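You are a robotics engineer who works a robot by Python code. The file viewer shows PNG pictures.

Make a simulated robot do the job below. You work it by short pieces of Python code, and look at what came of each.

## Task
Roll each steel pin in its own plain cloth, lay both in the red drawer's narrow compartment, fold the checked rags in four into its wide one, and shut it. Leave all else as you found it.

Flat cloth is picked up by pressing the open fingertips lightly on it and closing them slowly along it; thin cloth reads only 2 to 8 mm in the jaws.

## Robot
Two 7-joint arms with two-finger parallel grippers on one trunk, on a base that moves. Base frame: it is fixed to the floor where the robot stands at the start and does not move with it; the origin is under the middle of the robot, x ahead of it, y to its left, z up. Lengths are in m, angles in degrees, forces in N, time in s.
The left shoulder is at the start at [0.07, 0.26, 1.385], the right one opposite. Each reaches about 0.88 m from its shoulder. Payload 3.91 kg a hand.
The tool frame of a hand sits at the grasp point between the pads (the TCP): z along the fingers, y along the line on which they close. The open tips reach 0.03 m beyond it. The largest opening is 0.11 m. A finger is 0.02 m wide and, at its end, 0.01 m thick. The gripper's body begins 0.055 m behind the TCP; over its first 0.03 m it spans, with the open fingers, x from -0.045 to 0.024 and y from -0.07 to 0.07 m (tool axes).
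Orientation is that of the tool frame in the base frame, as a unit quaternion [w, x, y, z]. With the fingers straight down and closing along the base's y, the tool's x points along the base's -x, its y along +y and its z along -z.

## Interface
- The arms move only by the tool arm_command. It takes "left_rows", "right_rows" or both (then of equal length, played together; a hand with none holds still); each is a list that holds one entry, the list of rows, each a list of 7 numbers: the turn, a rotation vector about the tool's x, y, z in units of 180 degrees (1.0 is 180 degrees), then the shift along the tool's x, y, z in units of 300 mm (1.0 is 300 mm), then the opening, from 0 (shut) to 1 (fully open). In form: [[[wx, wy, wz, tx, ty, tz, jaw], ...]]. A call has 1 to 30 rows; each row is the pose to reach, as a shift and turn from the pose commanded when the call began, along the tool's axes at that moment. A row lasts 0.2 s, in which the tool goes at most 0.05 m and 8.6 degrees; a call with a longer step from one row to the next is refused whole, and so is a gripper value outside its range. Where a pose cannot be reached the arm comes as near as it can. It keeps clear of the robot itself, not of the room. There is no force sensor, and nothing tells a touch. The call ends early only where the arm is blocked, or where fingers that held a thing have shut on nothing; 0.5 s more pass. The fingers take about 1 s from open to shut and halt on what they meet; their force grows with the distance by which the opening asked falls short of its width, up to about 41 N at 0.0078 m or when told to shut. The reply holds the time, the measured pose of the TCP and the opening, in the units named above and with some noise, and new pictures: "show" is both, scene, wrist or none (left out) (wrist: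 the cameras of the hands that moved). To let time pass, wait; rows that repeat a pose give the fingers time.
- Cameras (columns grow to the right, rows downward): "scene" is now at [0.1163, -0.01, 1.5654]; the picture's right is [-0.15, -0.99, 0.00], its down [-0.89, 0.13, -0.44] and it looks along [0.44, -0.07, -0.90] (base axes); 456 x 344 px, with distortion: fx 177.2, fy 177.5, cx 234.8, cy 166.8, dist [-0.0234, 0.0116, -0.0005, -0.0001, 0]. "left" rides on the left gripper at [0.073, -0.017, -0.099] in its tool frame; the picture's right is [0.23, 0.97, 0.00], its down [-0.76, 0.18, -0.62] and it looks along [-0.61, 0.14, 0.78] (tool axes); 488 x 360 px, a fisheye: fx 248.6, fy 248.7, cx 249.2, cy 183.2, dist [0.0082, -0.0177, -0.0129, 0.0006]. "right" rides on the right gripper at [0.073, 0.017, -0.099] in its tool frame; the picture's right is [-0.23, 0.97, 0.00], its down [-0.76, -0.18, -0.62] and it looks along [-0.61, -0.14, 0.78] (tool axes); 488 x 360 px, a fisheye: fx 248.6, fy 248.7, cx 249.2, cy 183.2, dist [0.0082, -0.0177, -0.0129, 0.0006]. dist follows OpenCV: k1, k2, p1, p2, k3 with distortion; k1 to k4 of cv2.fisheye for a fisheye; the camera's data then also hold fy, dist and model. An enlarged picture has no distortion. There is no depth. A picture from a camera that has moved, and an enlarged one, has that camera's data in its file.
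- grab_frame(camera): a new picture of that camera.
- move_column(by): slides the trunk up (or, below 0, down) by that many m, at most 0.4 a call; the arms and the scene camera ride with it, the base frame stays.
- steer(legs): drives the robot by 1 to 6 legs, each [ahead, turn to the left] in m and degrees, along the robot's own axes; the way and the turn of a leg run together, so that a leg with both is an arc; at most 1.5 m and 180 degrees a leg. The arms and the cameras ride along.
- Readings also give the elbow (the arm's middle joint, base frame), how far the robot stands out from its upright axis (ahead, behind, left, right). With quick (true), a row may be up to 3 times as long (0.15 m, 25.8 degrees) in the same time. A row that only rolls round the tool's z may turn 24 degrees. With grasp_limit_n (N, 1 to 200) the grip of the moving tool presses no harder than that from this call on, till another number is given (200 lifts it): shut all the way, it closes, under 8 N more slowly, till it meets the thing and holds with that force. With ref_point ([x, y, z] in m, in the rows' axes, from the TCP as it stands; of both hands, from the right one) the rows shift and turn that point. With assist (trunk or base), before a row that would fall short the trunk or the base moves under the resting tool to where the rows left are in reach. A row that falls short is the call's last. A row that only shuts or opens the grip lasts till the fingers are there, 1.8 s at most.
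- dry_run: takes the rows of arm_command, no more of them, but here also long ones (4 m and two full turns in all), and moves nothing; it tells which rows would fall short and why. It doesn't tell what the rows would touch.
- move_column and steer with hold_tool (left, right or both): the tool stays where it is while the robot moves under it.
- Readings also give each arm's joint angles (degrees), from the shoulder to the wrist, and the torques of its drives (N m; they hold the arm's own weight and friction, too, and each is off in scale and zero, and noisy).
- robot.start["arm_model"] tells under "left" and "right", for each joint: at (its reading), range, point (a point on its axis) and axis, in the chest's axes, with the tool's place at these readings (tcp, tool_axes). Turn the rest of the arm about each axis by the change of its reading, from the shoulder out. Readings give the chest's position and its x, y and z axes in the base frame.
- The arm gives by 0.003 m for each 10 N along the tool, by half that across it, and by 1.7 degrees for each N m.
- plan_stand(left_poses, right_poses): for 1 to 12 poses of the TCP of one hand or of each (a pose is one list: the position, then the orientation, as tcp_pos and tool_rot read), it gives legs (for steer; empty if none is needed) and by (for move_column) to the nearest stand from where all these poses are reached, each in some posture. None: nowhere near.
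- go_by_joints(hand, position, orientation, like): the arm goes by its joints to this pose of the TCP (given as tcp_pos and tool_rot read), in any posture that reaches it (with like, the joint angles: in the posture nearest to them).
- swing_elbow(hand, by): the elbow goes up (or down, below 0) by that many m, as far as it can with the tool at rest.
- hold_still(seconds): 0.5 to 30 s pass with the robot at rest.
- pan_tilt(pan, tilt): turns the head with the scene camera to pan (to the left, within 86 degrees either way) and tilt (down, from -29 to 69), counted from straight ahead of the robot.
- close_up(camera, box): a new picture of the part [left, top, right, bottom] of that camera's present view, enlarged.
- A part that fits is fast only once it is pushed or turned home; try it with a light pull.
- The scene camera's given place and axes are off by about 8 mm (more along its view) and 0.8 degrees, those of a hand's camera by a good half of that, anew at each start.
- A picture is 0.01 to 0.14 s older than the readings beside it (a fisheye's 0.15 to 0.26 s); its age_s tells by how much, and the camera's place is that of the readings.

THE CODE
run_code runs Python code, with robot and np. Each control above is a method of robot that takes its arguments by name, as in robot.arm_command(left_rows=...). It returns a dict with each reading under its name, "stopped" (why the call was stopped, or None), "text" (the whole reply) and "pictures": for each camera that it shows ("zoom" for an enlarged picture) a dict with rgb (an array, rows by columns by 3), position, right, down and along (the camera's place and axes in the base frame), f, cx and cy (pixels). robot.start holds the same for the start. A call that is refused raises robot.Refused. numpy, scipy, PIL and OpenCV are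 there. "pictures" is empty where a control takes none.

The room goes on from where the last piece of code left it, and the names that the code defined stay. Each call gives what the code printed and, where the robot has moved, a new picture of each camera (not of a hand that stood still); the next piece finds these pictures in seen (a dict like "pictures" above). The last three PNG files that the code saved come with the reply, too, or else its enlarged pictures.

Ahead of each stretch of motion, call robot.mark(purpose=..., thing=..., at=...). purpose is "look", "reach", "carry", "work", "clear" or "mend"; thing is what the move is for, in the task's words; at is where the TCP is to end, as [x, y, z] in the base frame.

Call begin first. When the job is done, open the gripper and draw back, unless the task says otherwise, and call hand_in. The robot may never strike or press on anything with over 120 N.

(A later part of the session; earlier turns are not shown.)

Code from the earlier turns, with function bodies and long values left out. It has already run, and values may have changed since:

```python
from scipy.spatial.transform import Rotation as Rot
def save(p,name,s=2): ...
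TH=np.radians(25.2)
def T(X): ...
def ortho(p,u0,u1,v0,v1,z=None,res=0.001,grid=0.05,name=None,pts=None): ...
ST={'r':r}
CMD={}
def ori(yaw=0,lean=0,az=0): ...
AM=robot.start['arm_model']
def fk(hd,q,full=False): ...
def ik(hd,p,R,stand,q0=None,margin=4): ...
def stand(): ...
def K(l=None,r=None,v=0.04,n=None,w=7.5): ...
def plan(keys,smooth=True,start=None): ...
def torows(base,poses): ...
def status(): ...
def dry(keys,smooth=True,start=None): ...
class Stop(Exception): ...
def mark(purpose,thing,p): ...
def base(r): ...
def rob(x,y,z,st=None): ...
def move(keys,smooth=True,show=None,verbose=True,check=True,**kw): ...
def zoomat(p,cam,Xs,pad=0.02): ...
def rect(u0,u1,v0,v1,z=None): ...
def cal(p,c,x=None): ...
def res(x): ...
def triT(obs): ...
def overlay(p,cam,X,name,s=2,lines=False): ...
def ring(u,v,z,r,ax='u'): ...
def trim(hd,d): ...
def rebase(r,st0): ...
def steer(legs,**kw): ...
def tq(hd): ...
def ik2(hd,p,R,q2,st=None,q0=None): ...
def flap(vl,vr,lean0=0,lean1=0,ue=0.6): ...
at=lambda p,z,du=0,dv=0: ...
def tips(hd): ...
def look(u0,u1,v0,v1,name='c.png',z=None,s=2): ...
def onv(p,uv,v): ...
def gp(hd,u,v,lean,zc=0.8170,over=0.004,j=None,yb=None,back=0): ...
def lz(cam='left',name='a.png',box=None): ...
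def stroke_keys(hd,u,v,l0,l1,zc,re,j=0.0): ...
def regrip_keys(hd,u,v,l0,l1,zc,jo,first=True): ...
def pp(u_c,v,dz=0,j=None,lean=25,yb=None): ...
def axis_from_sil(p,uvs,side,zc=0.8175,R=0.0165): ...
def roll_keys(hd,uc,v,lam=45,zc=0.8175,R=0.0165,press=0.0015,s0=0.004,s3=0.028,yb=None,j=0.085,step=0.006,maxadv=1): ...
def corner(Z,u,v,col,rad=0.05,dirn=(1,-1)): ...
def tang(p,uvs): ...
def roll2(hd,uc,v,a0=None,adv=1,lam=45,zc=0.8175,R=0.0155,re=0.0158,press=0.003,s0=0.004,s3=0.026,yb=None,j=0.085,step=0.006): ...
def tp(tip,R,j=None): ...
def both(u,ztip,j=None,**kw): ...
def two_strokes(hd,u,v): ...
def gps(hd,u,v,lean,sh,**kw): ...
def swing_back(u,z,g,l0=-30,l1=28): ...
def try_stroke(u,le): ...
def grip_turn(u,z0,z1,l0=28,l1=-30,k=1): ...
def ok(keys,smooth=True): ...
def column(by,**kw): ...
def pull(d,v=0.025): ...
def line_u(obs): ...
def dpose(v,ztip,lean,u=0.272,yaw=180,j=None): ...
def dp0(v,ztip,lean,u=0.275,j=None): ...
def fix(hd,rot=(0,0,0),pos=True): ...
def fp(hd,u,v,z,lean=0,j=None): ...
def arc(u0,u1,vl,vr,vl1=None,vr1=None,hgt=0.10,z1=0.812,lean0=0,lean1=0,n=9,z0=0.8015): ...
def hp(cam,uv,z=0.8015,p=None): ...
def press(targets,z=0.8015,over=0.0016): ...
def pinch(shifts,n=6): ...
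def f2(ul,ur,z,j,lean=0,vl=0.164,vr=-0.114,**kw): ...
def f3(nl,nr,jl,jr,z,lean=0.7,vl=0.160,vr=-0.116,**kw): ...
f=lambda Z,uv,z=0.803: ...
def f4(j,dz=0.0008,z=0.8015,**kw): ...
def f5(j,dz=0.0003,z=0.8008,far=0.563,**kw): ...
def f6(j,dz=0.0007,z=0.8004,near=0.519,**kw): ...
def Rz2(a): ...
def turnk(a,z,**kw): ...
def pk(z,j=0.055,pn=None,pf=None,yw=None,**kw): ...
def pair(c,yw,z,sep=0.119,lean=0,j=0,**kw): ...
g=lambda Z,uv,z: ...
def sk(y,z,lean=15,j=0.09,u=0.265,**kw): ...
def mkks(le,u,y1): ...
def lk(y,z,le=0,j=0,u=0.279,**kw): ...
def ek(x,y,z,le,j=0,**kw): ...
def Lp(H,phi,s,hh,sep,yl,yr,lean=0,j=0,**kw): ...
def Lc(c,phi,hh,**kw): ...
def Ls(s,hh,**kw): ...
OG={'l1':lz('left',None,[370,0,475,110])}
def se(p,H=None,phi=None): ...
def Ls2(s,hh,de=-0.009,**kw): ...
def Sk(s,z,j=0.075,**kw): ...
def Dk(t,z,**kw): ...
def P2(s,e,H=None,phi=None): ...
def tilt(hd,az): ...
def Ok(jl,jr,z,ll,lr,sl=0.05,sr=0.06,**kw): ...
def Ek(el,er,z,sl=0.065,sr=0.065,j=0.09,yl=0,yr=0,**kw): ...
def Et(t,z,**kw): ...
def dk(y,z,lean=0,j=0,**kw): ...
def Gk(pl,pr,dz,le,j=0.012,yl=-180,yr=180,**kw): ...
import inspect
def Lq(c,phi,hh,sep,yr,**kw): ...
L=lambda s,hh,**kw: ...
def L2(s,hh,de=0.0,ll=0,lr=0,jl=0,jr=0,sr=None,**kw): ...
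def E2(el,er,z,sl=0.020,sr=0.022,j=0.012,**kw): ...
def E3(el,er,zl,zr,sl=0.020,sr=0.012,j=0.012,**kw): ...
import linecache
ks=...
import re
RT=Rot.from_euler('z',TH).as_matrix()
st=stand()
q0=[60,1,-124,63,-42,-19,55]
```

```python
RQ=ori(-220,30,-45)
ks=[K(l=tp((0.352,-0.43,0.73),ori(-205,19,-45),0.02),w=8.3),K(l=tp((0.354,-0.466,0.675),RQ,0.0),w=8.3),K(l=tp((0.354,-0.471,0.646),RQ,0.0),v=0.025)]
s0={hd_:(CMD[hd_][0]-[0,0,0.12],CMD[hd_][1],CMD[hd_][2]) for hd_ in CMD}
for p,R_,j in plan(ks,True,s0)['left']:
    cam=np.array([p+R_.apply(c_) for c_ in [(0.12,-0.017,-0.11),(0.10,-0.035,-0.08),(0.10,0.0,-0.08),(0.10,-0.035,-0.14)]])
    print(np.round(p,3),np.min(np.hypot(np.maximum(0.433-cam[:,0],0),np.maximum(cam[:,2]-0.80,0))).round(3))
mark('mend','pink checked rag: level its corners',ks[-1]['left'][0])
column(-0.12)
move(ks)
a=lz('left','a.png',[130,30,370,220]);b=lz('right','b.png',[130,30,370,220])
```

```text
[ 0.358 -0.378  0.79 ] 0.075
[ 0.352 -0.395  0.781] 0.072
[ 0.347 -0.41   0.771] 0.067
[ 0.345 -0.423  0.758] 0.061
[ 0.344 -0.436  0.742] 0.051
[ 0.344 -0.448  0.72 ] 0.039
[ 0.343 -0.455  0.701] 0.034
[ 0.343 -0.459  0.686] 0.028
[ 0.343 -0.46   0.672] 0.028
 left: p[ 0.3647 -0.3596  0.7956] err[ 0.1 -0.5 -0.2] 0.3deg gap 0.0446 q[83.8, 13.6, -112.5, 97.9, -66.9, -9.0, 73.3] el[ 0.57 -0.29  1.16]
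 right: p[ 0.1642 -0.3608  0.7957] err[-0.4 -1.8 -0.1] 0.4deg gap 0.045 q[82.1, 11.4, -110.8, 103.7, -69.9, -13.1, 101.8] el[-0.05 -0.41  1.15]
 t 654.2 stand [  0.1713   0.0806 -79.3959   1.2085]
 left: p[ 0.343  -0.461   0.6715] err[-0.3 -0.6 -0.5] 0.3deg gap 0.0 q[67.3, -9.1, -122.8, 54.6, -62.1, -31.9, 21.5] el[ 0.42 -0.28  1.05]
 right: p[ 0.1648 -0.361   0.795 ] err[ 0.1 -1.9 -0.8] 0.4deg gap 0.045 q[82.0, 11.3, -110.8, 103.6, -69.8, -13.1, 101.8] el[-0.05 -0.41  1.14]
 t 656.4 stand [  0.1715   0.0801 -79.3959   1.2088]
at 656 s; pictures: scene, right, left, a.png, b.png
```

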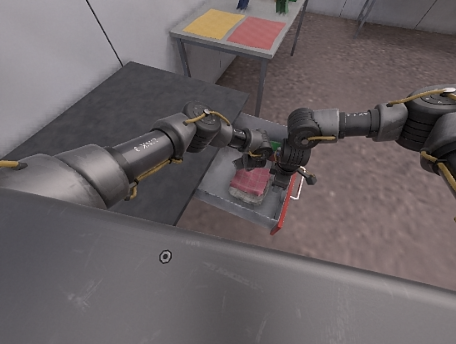

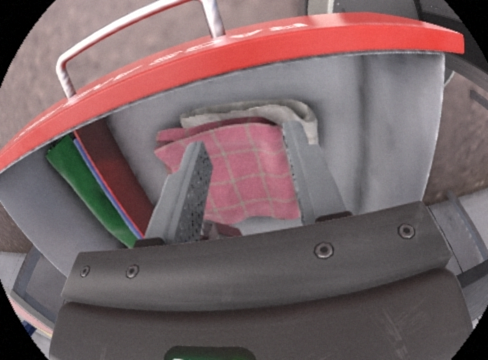

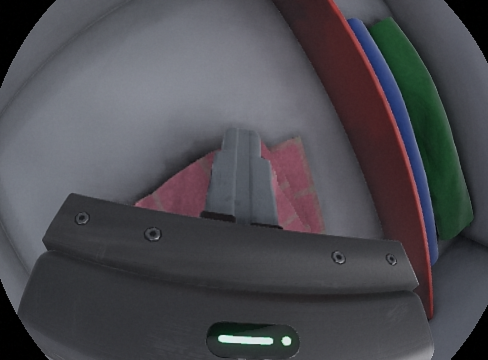

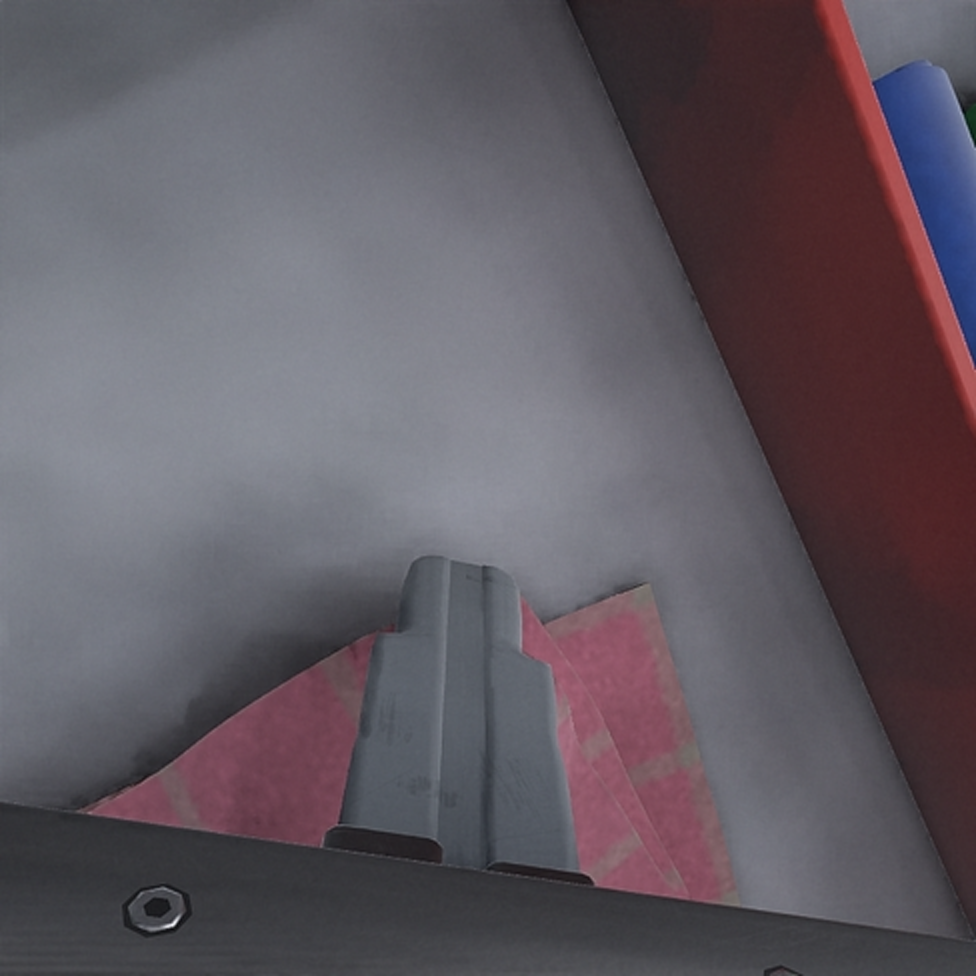

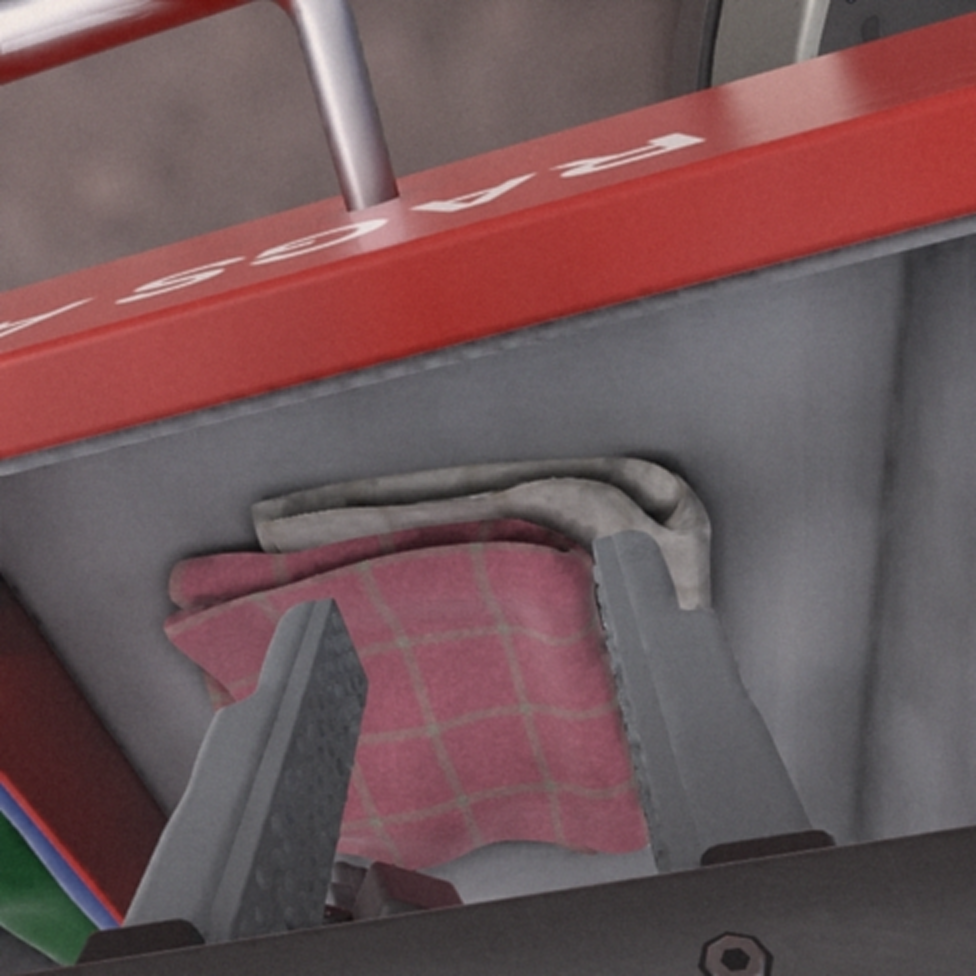

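```python
for uv,z in [((390,630),.628),((330,655),.632),((525,600),.627),((650,584),.626),((548,624),.626)]: print(uv,g(a,uv,z))
move([K(l=tp((0.3535,-0.470,0.636),RQ,0.0),n=1),K(l=tp((0.3535,-0.470,0.6295),RQ,0.0),n=2)],smooth=False,check=False)
```

```text
(390, 630) [ 0.357 -0.458  0.628]
(330, 655) [ 0.359 -0.444  0.632]
(525, 600) [ 0.348 -0.486  0.627]
(650, 584) [ 0.337 -0.512  0.626]
(548, 624) [ 0.341 -0.488  0.626]
 left: p[ 0.3418 -0.4596  0.659 ] err[-1.  -0.2  3.5] 0.4deg gap 0.0 q[64.5, -8.9, -119.9, 51.4, -60.8, -34.7, 17.2] el[ 0.42 -0.28  1.03]
 right: p[ 0.1644 -0.3599  0.7956] err[-0.2 -0.9 -0.2] 0.5deg gap 0.045 q[82.0, 11.3, -110.8, 103.7, -69.9, -13.1, 101.9] el[-0.05 -0.41  1.14]
 t 657.4 stand [  0.1709   0.0817 -79.3912   1.2081]
at 657 s; pictures: scene, left
```

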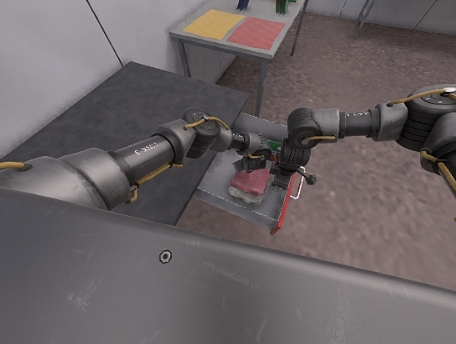

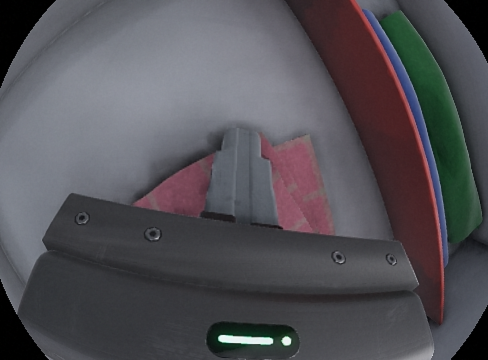

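```python
move([K(l=tp((0.3535,-0.472,0.6318),RQ,0.0),n=1),K(l=tp((0.353,-0.484,0.6318),RQ,0.0),n=3)],smooth=False,check=False)
a=lz('left','a.png',[130,30,370,220]);b=lz('right','b.png',[130,30,370,220])
Z1=look(0.15,0.38,-0.52,-0.26,z=0.64,name='c.png');
```

```text
left: p[ 0.3416 -0.4734  0.6593] err[-0.8 -0.   1.5] 0.3deg gap 0.0 q[64.4, -10.1, -120.1, 47.0, -59.4, -32.5, 14.0] el[ 0.41 -0.28  1.03]
 right: p[ 0.1644 -0.3605  0.7952] err[-0.2 -1.5 -0.6] 0.4deg gap 0.045 q[82.1, 11.3, -110.8, 103.7, -69.9, -13.1, 101.9] el[-0.05 -0.41  1.14]
 t 658.4 stand [  0.171    0.0808 -79.3959   1.2078]
at 658 s; pictures: scene, left, a.png, b.png, c.png
```

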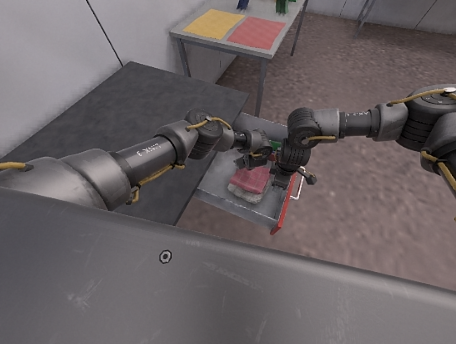

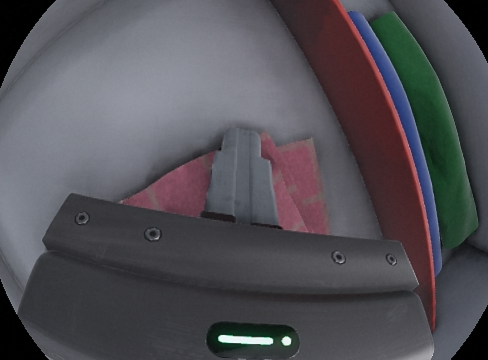

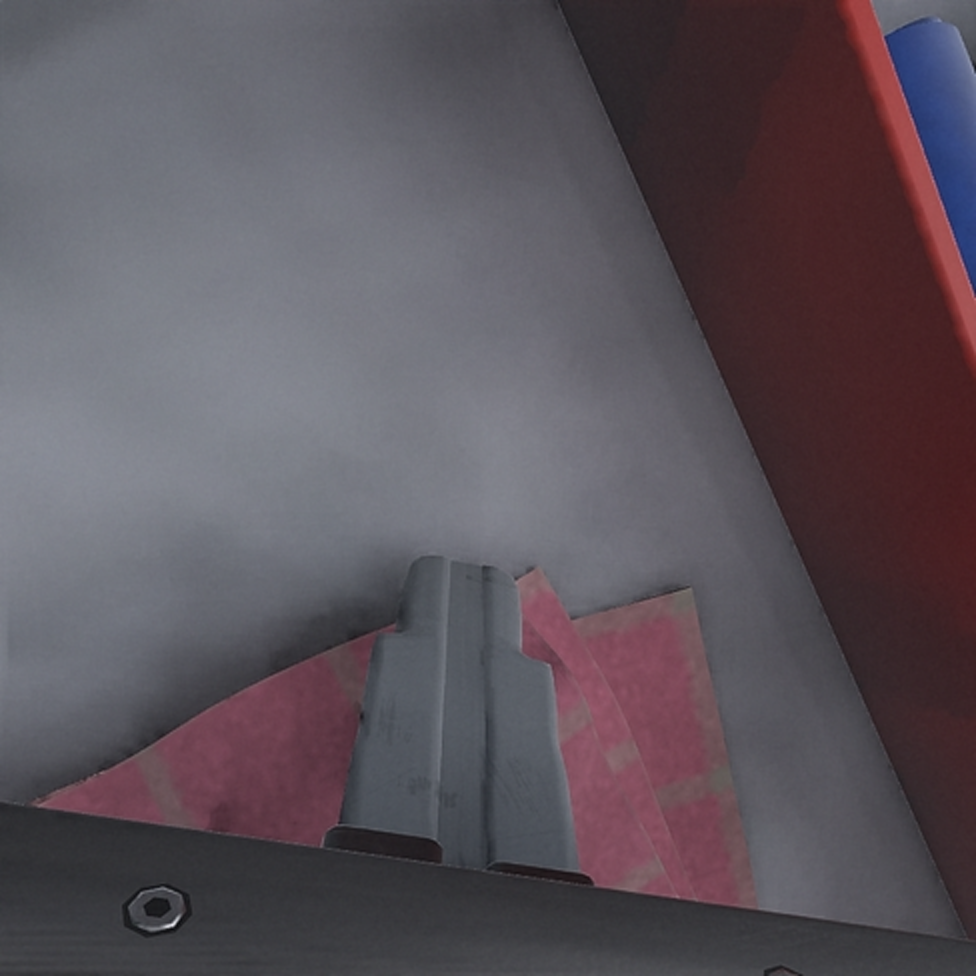

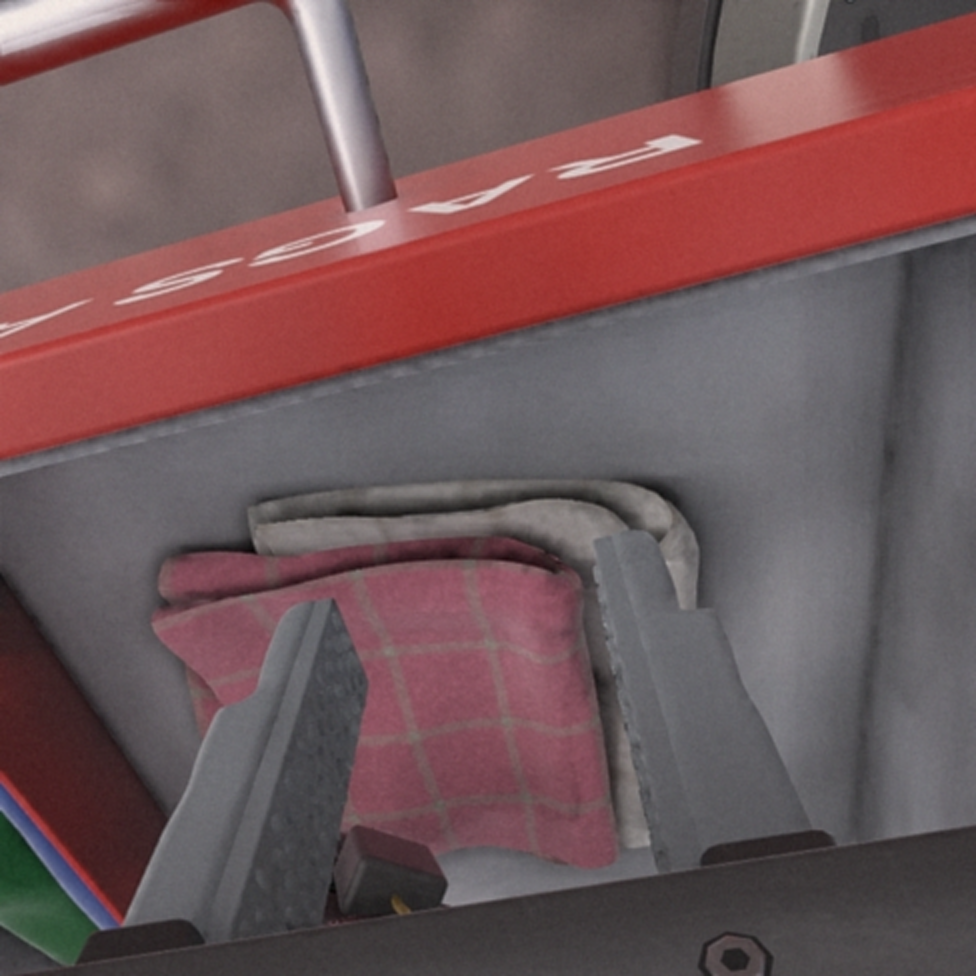

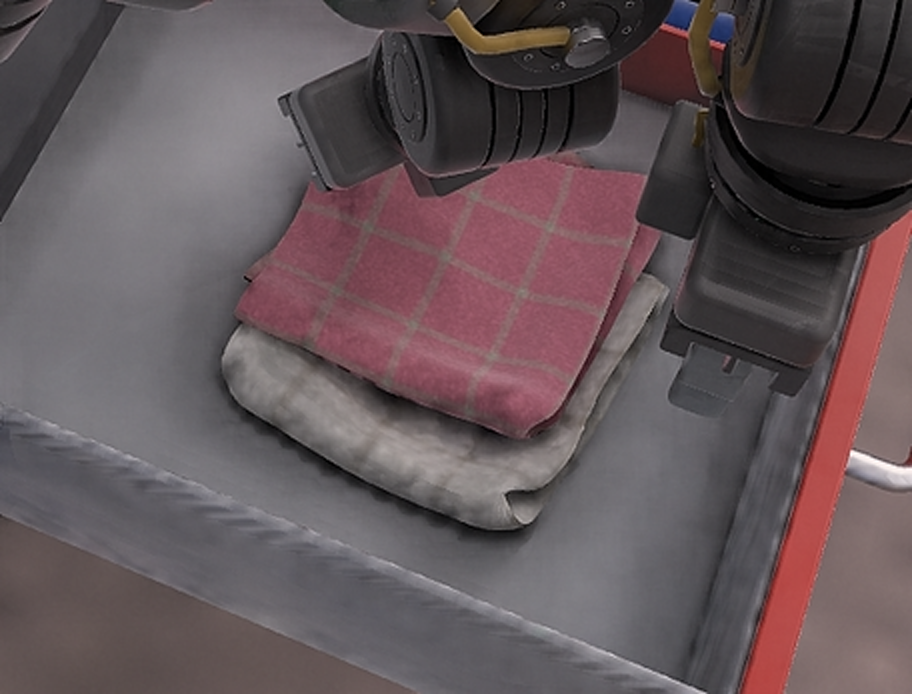

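```python
for uv,z in [((692,588),.626),((537,568),.627),((524,612),.628),((575,620),.626),((35,802),.645),((395,625),.628)]: print(uv,g(a,uv,z))
```

```text
(692, 588) [ 0.333 -0.528  0.626]
(537, 568) [ 0.352 -0.501  0.627]
(524, 612) [ 0.346 -0.494  0.628]
(575, 620) [ 0.339 -0.503  0.626]
(35, 802) [ 0.362 -0.404  0.645]
(395, 625) [ 0.357 -0.471  0.628]
at 658 s; pictures: none, as the robot has not moved
```

```python
print(OG.keys())
save(OG['l1'],'a.png')
ortho([OG['l1']],0.76,1.08,0.34,0.64,z=0.815,res=0.0004,name='b.png');
print(T(OG['l1']['position']))
```

```text
dict_keys(['l1'])
[0.6313 0.2522 1.2278]
at 658 s; pictures: a.png, b.png
```

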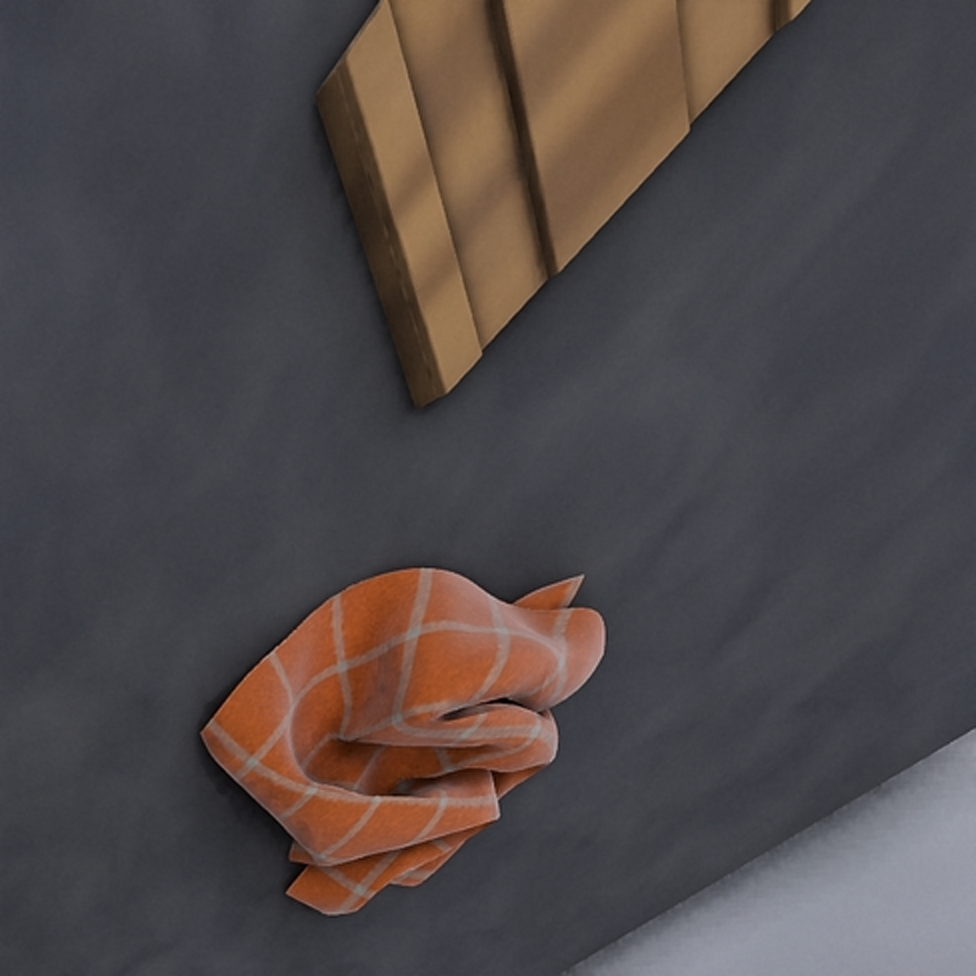

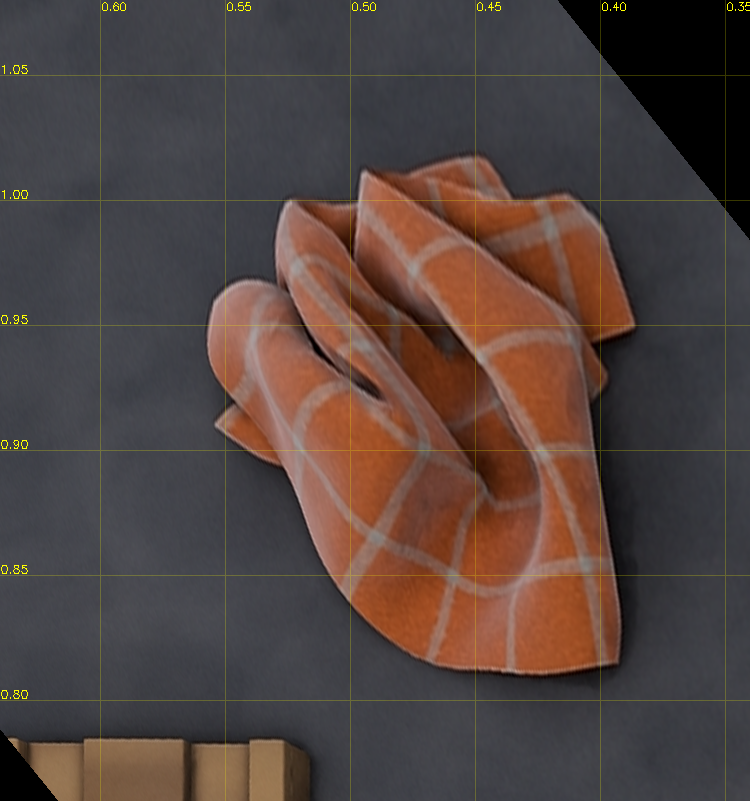

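```python
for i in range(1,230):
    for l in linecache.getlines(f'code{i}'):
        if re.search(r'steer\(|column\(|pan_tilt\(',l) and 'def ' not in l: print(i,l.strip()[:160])
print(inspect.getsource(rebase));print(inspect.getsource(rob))
p=robot.grab_frame(camera='right')['pictures']['right'];save(p,'b.png',2)
save(robot.start['pictures']['scene'],'a.png',2)
```

```text
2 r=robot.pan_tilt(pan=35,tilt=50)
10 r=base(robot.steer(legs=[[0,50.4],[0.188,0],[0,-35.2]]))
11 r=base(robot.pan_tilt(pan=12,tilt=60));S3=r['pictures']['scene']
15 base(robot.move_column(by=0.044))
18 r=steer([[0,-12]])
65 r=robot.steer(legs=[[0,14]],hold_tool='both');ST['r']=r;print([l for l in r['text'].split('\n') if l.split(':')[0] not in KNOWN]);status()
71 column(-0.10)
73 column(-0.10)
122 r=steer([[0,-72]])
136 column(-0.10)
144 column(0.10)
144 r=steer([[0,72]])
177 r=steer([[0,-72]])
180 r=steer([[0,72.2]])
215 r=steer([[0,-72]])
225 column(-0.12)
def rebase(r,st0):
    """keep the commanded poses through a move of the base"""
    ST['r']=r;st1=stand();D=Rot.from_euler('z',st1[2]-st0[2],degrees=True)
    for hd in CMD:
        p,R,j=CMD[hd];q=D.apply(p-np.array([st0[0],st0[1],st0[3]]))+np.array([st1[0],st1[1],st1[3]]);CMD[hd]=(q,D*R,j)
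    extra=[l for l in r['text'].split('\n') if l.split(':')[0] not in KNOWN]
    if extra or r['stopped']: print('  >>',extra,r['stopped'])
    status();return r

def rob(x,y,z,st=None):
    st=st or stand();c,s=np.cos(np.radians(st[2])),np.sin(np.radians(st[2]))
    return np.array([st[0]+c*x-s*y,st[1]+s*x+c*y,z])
at 658 s; pictures: b.png, a.png
```

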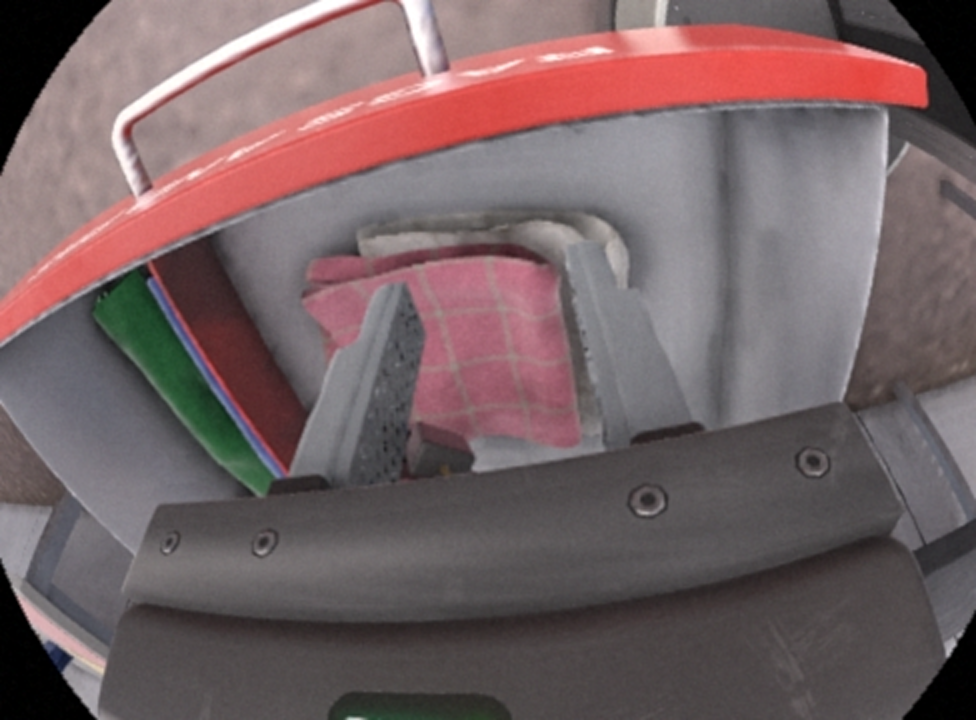

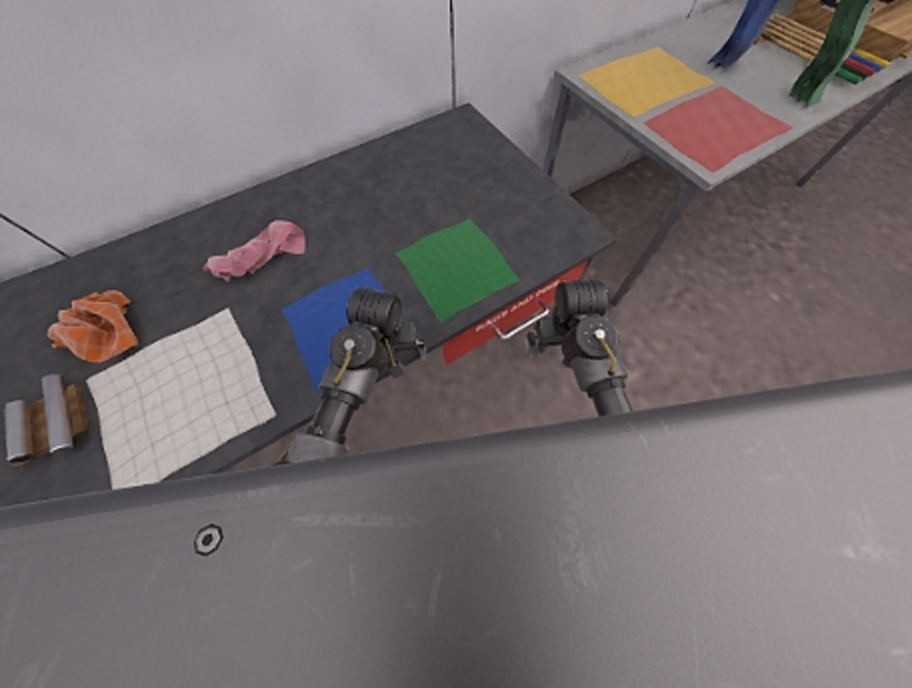

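```python
mark('clear','pink checked rag',(0.35,-0.36,0.92))
rr=lambda z:tp((0.165-(z-0.765)*0.5,-0.36+(z-0.765)*0.1,z),ori(0),0.045)
ks=[K(l=tp((0.352,-0.482,0.645),RQ,0.0),r=rr(0.77),n=2),K(l=tp((0.35,-0.46,0.69),ori(-218,29,-45),0.01),r=rr(0.80)),K(l=tp((0.35,-0.42,0.77),ori(-203,17,-45),0.03),r=rr(0.85),w=8.3),K(l=tp((0.39,-0.33,0.90),ori(-180),0.044),r=rr(0.90),w=8.3)]
move(ks)
Z1=look(0.15,0.38,-0.54,-0.28,z=0.64,name='b.png');PKD2=dict(Z=Z1)
mark('reach','orange checked rag',(0.70,0.45,0.93))
r=steer([[-0.33,-14],[0.10,93.4]])
Zo=look(0.78,1.05,0.35,0.60,name='c.png',z=0.82)
```

```text
left: p[ 0.3904 -0.3301  0.9291] err[ 0.4 -0.1 -0.9] 0.2deg gap 0.044 q[101.6, 20.0, -110.1, 117.6, -70.6, 2.5, 85.6] el[ 0.61 -0.28  1.27]
 right: p[ 0.0971 -0.3479  0.9283] err[-0.4 -1.4 -1.7] 0.4deg gap 0.045 q[102.6, 21.3, -111.4, 126.8, -69.6, -0.7, 113.6] el[-0.11 -0.41  1.28]
 t 661.8 stand [  0.1716   0.0804 -79.3912   1.2084]
 left: p[0.655  0.4831 0.9285] err[-0.3  1.3 -1.3] 0.1deg gap 0.044 q[101.5, 20.1, -110.1, 117.7, -70.7, 2.3, 85.6] el[0.64 0.71 1.27]
 right: p[0.6195 0.1903 0.9286] err[ 1.4 -0.8 -1.2] 0.4deg gap 0.045 q[102.7, 21.4, -111.4, 126.8, -69.7, -0.6, 113.5] el[ 0.64 -0.03  1.28]
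 t 668.1 stand [0.2119 0.342  0.0761 1.2082]
at 668 s; pictures: scene, right, left, b.png, c.png
```

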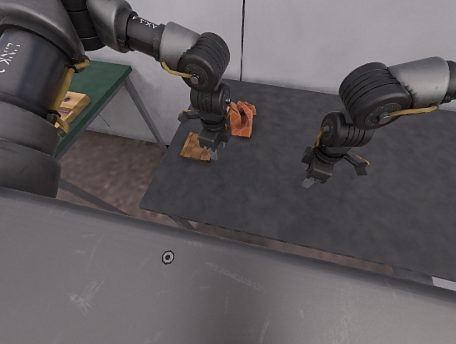

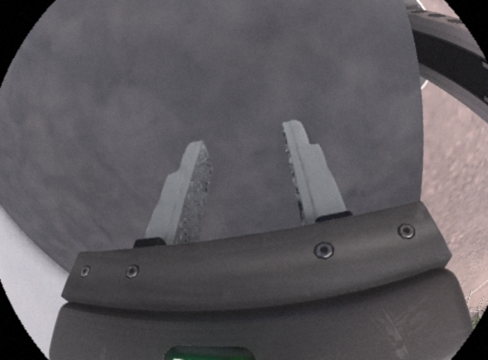

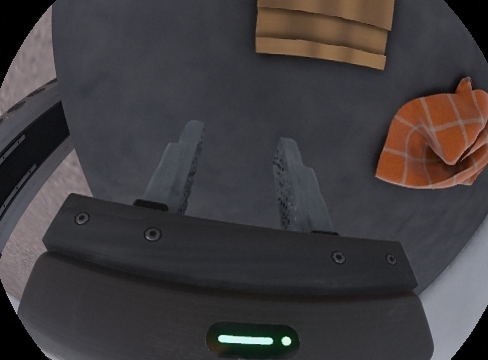

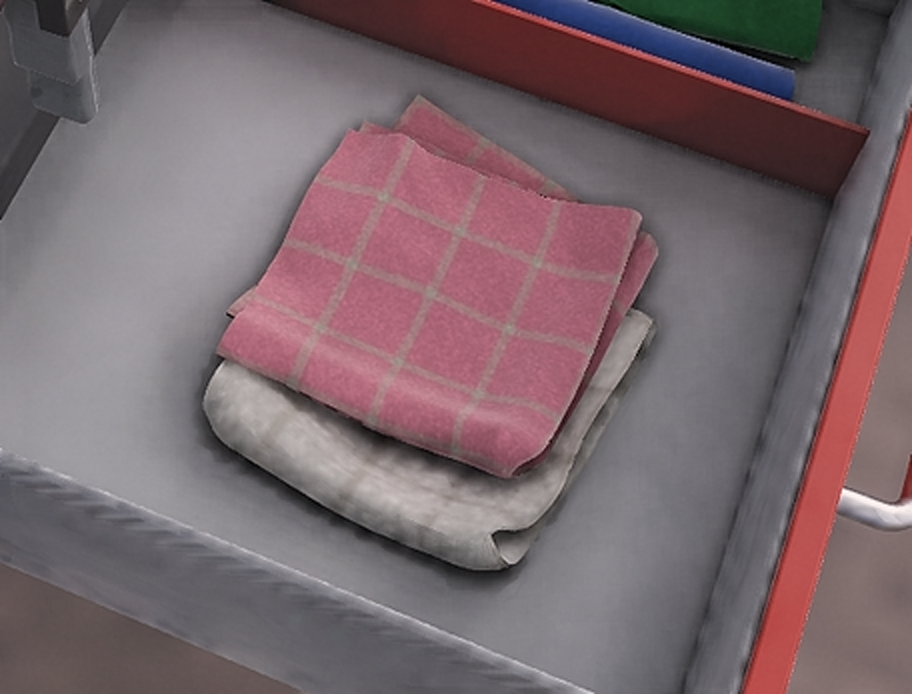

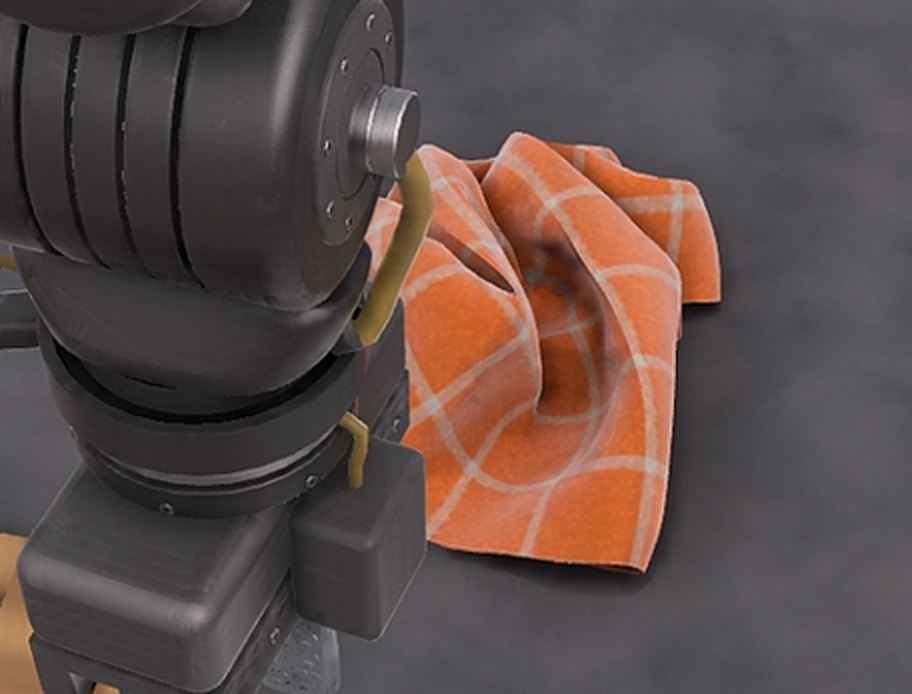

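```python
a=lz('left','a.png',[365,60,488,200]);OG['l2']=a;OG['s2']=Zo
b=lz('left','b.png',[365,135,430,200])
Zc=look(0.80,0.88,0.38,0.46,name='c.png',z=0.81)
```

```text
at 668 s; pictures: a.png, b.png, c.png
```

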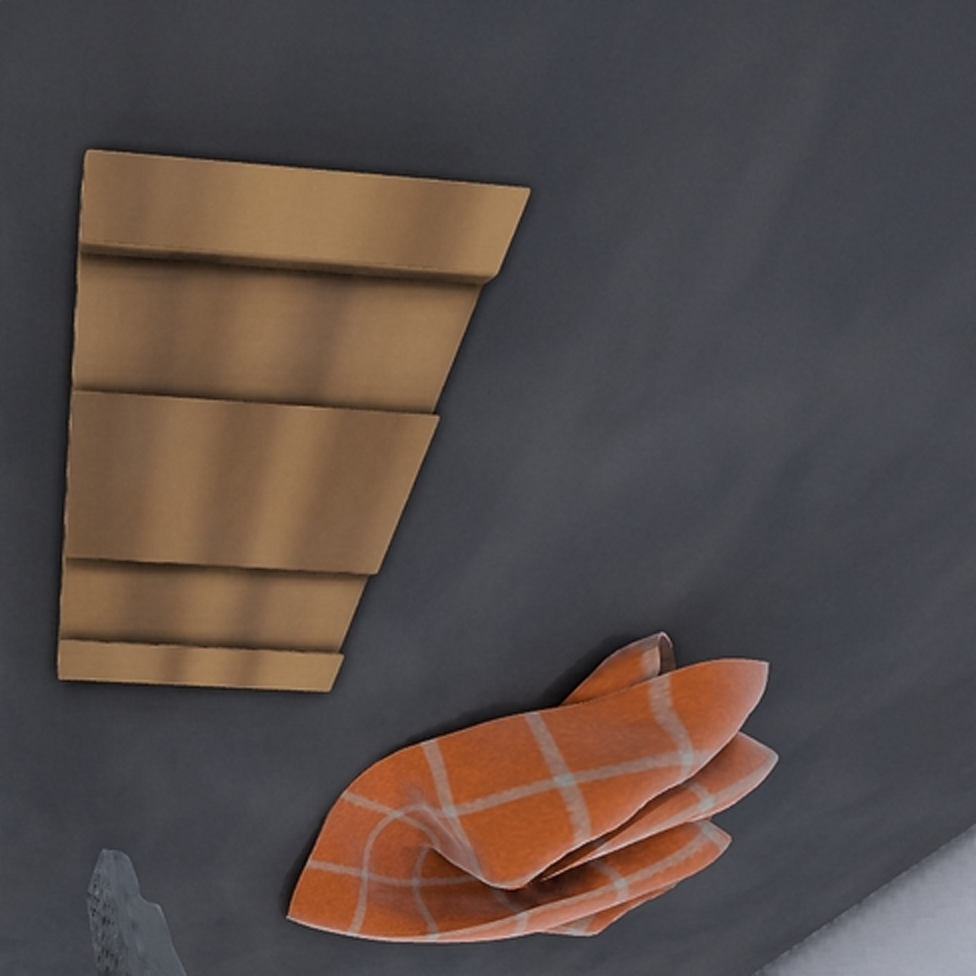

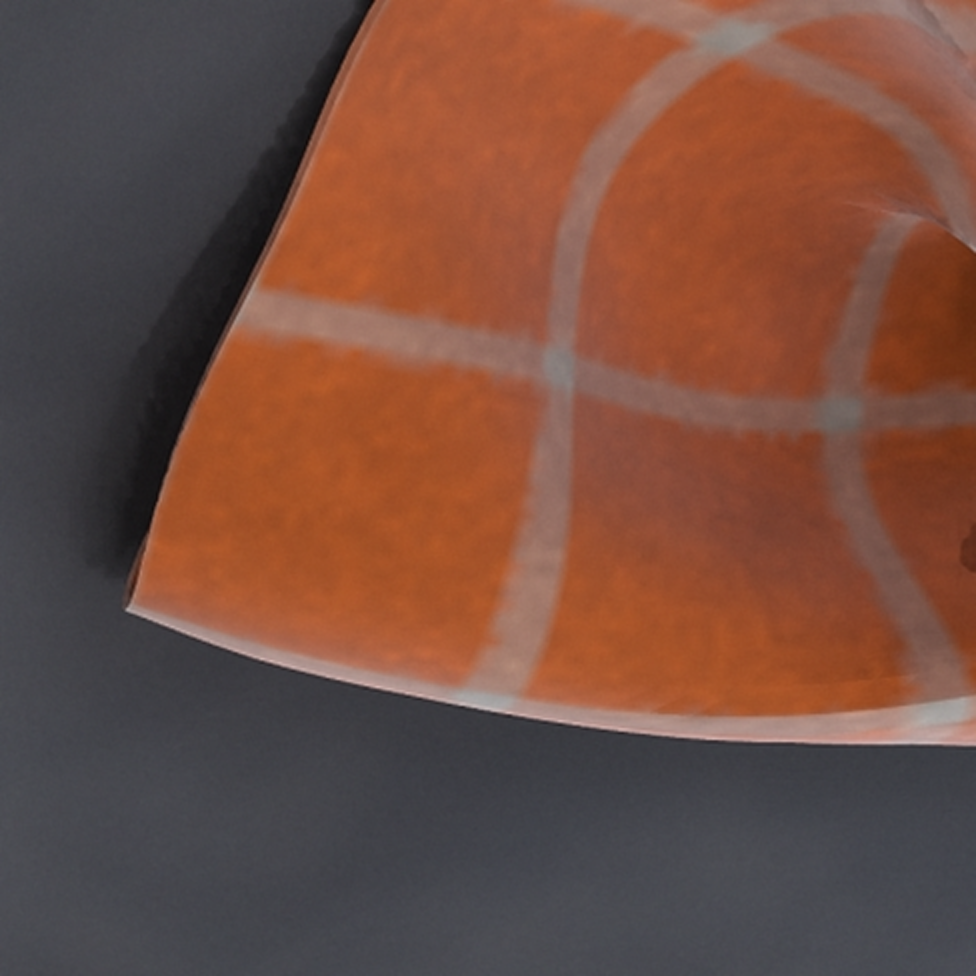

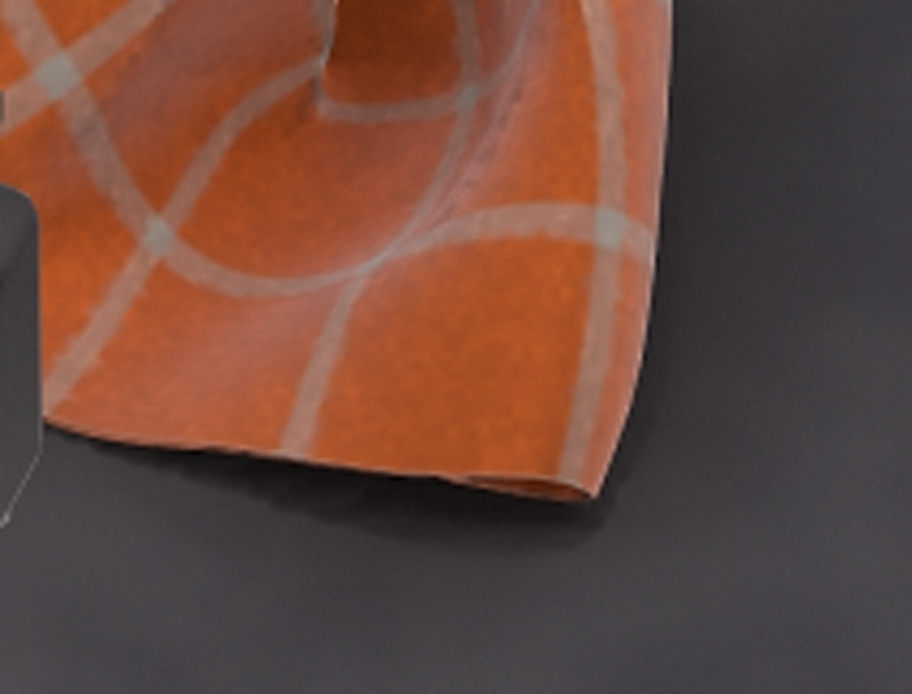

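```python
ks=[K(l=tp((0.80,0.545,0.905),ori(-115,5,0),0.044),r=tp((0.74,0.31,0.89),ori(85,0,0),0.04)),K(l=tp((0.925,0.565,0.895),ori(-130,12,0),0.044),r=tp((0.835,0.385,0.875),ori(90,3,20),0.036))]
dry(ks)
mark('reach','orange checked rag',ks[-1]['left'][0])
move(ks)
a=lz('left','a.png',[130,60,370,260]);b=lz('right','b.png',[60,40,330,260])
Zo=look(0.78,1.05,0.35,0.60,name='c.png',z=0.82)
```

```text
dry 9 : every row is in reach
 left: p[0.9187 0.566  0.9216] err[-0.   1.  -2.7] 0.2deg gap 0.044 q[98.9, 13.0, -124.3, 57.6, -57.9, 15.2, 10.0] el[0.65 0.66 1.25]
 right: p[0.8351 0.384  0.9047] err[ 1.5 -0.5 -0.3] 0.2deg gap 0.036 q[95.0, -19.1, -124.9, 40.8, -65.3, 27.9, 65.8] el[0.63 0.23 1.22]
 t 671.2 stand [0.2121 0.3422 0.0761 1.2081]
at 671 s; pictures: scene, right, left, a.png, b.png, c.png
```

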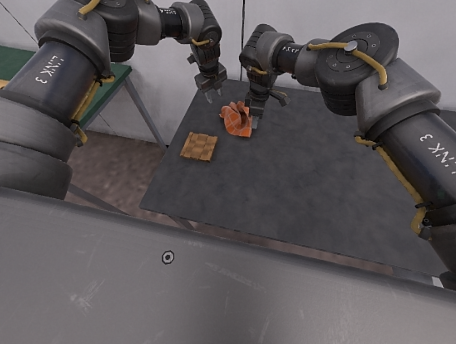

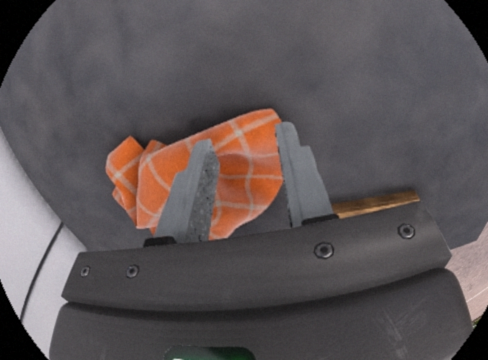

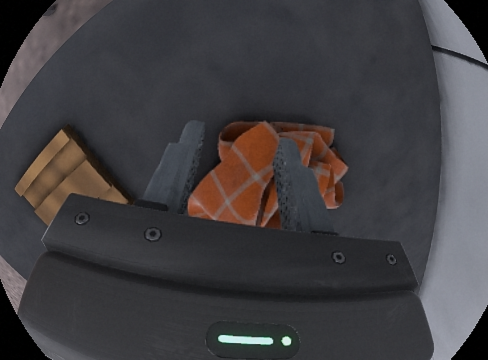

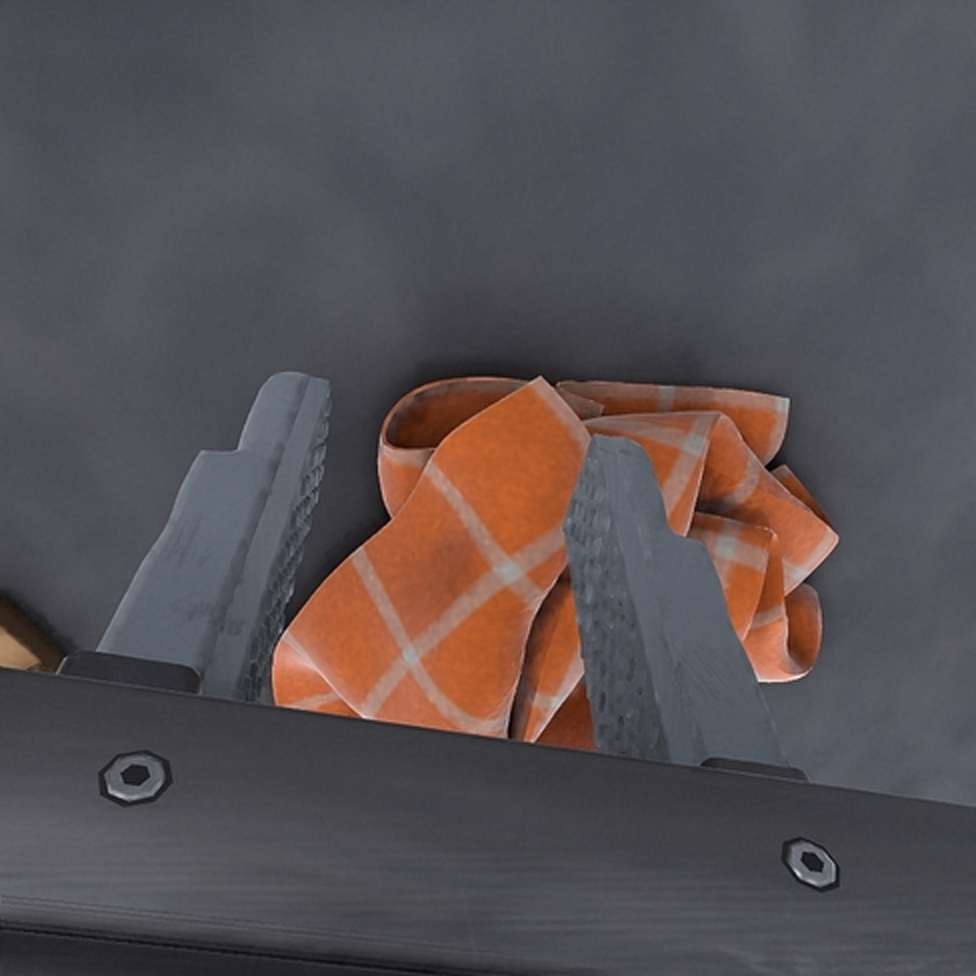

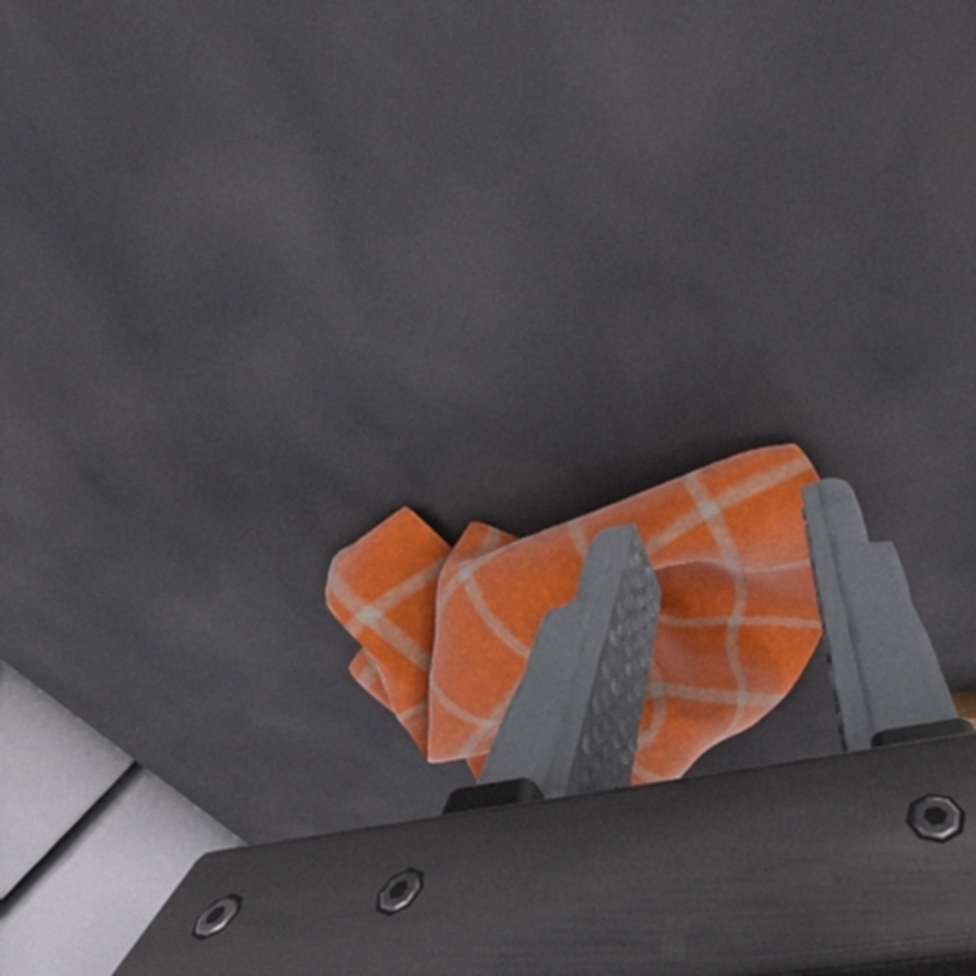

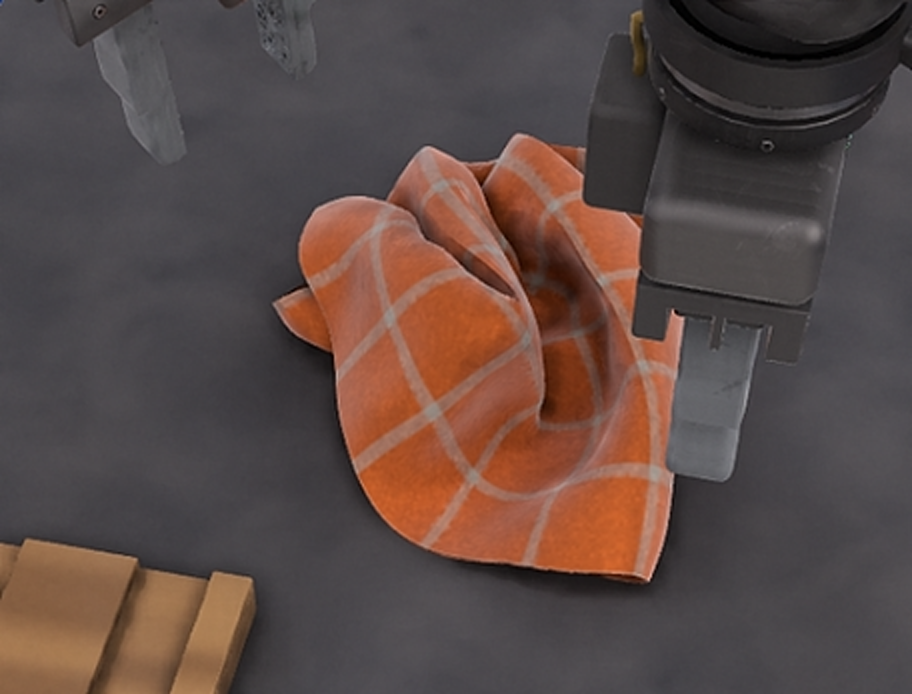

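```python
OG['l3']=a;OG['r3']=b;OG['s3']=Zo
a1=lz('left','a.png',[210,105,290,185]);a2=lz('left','b.png',[270,110,360,215])
b1=lz('right','c.png',[95,120,200,240])
```

```text
at 671 s; pictures: a.png, b.png, c.png
```

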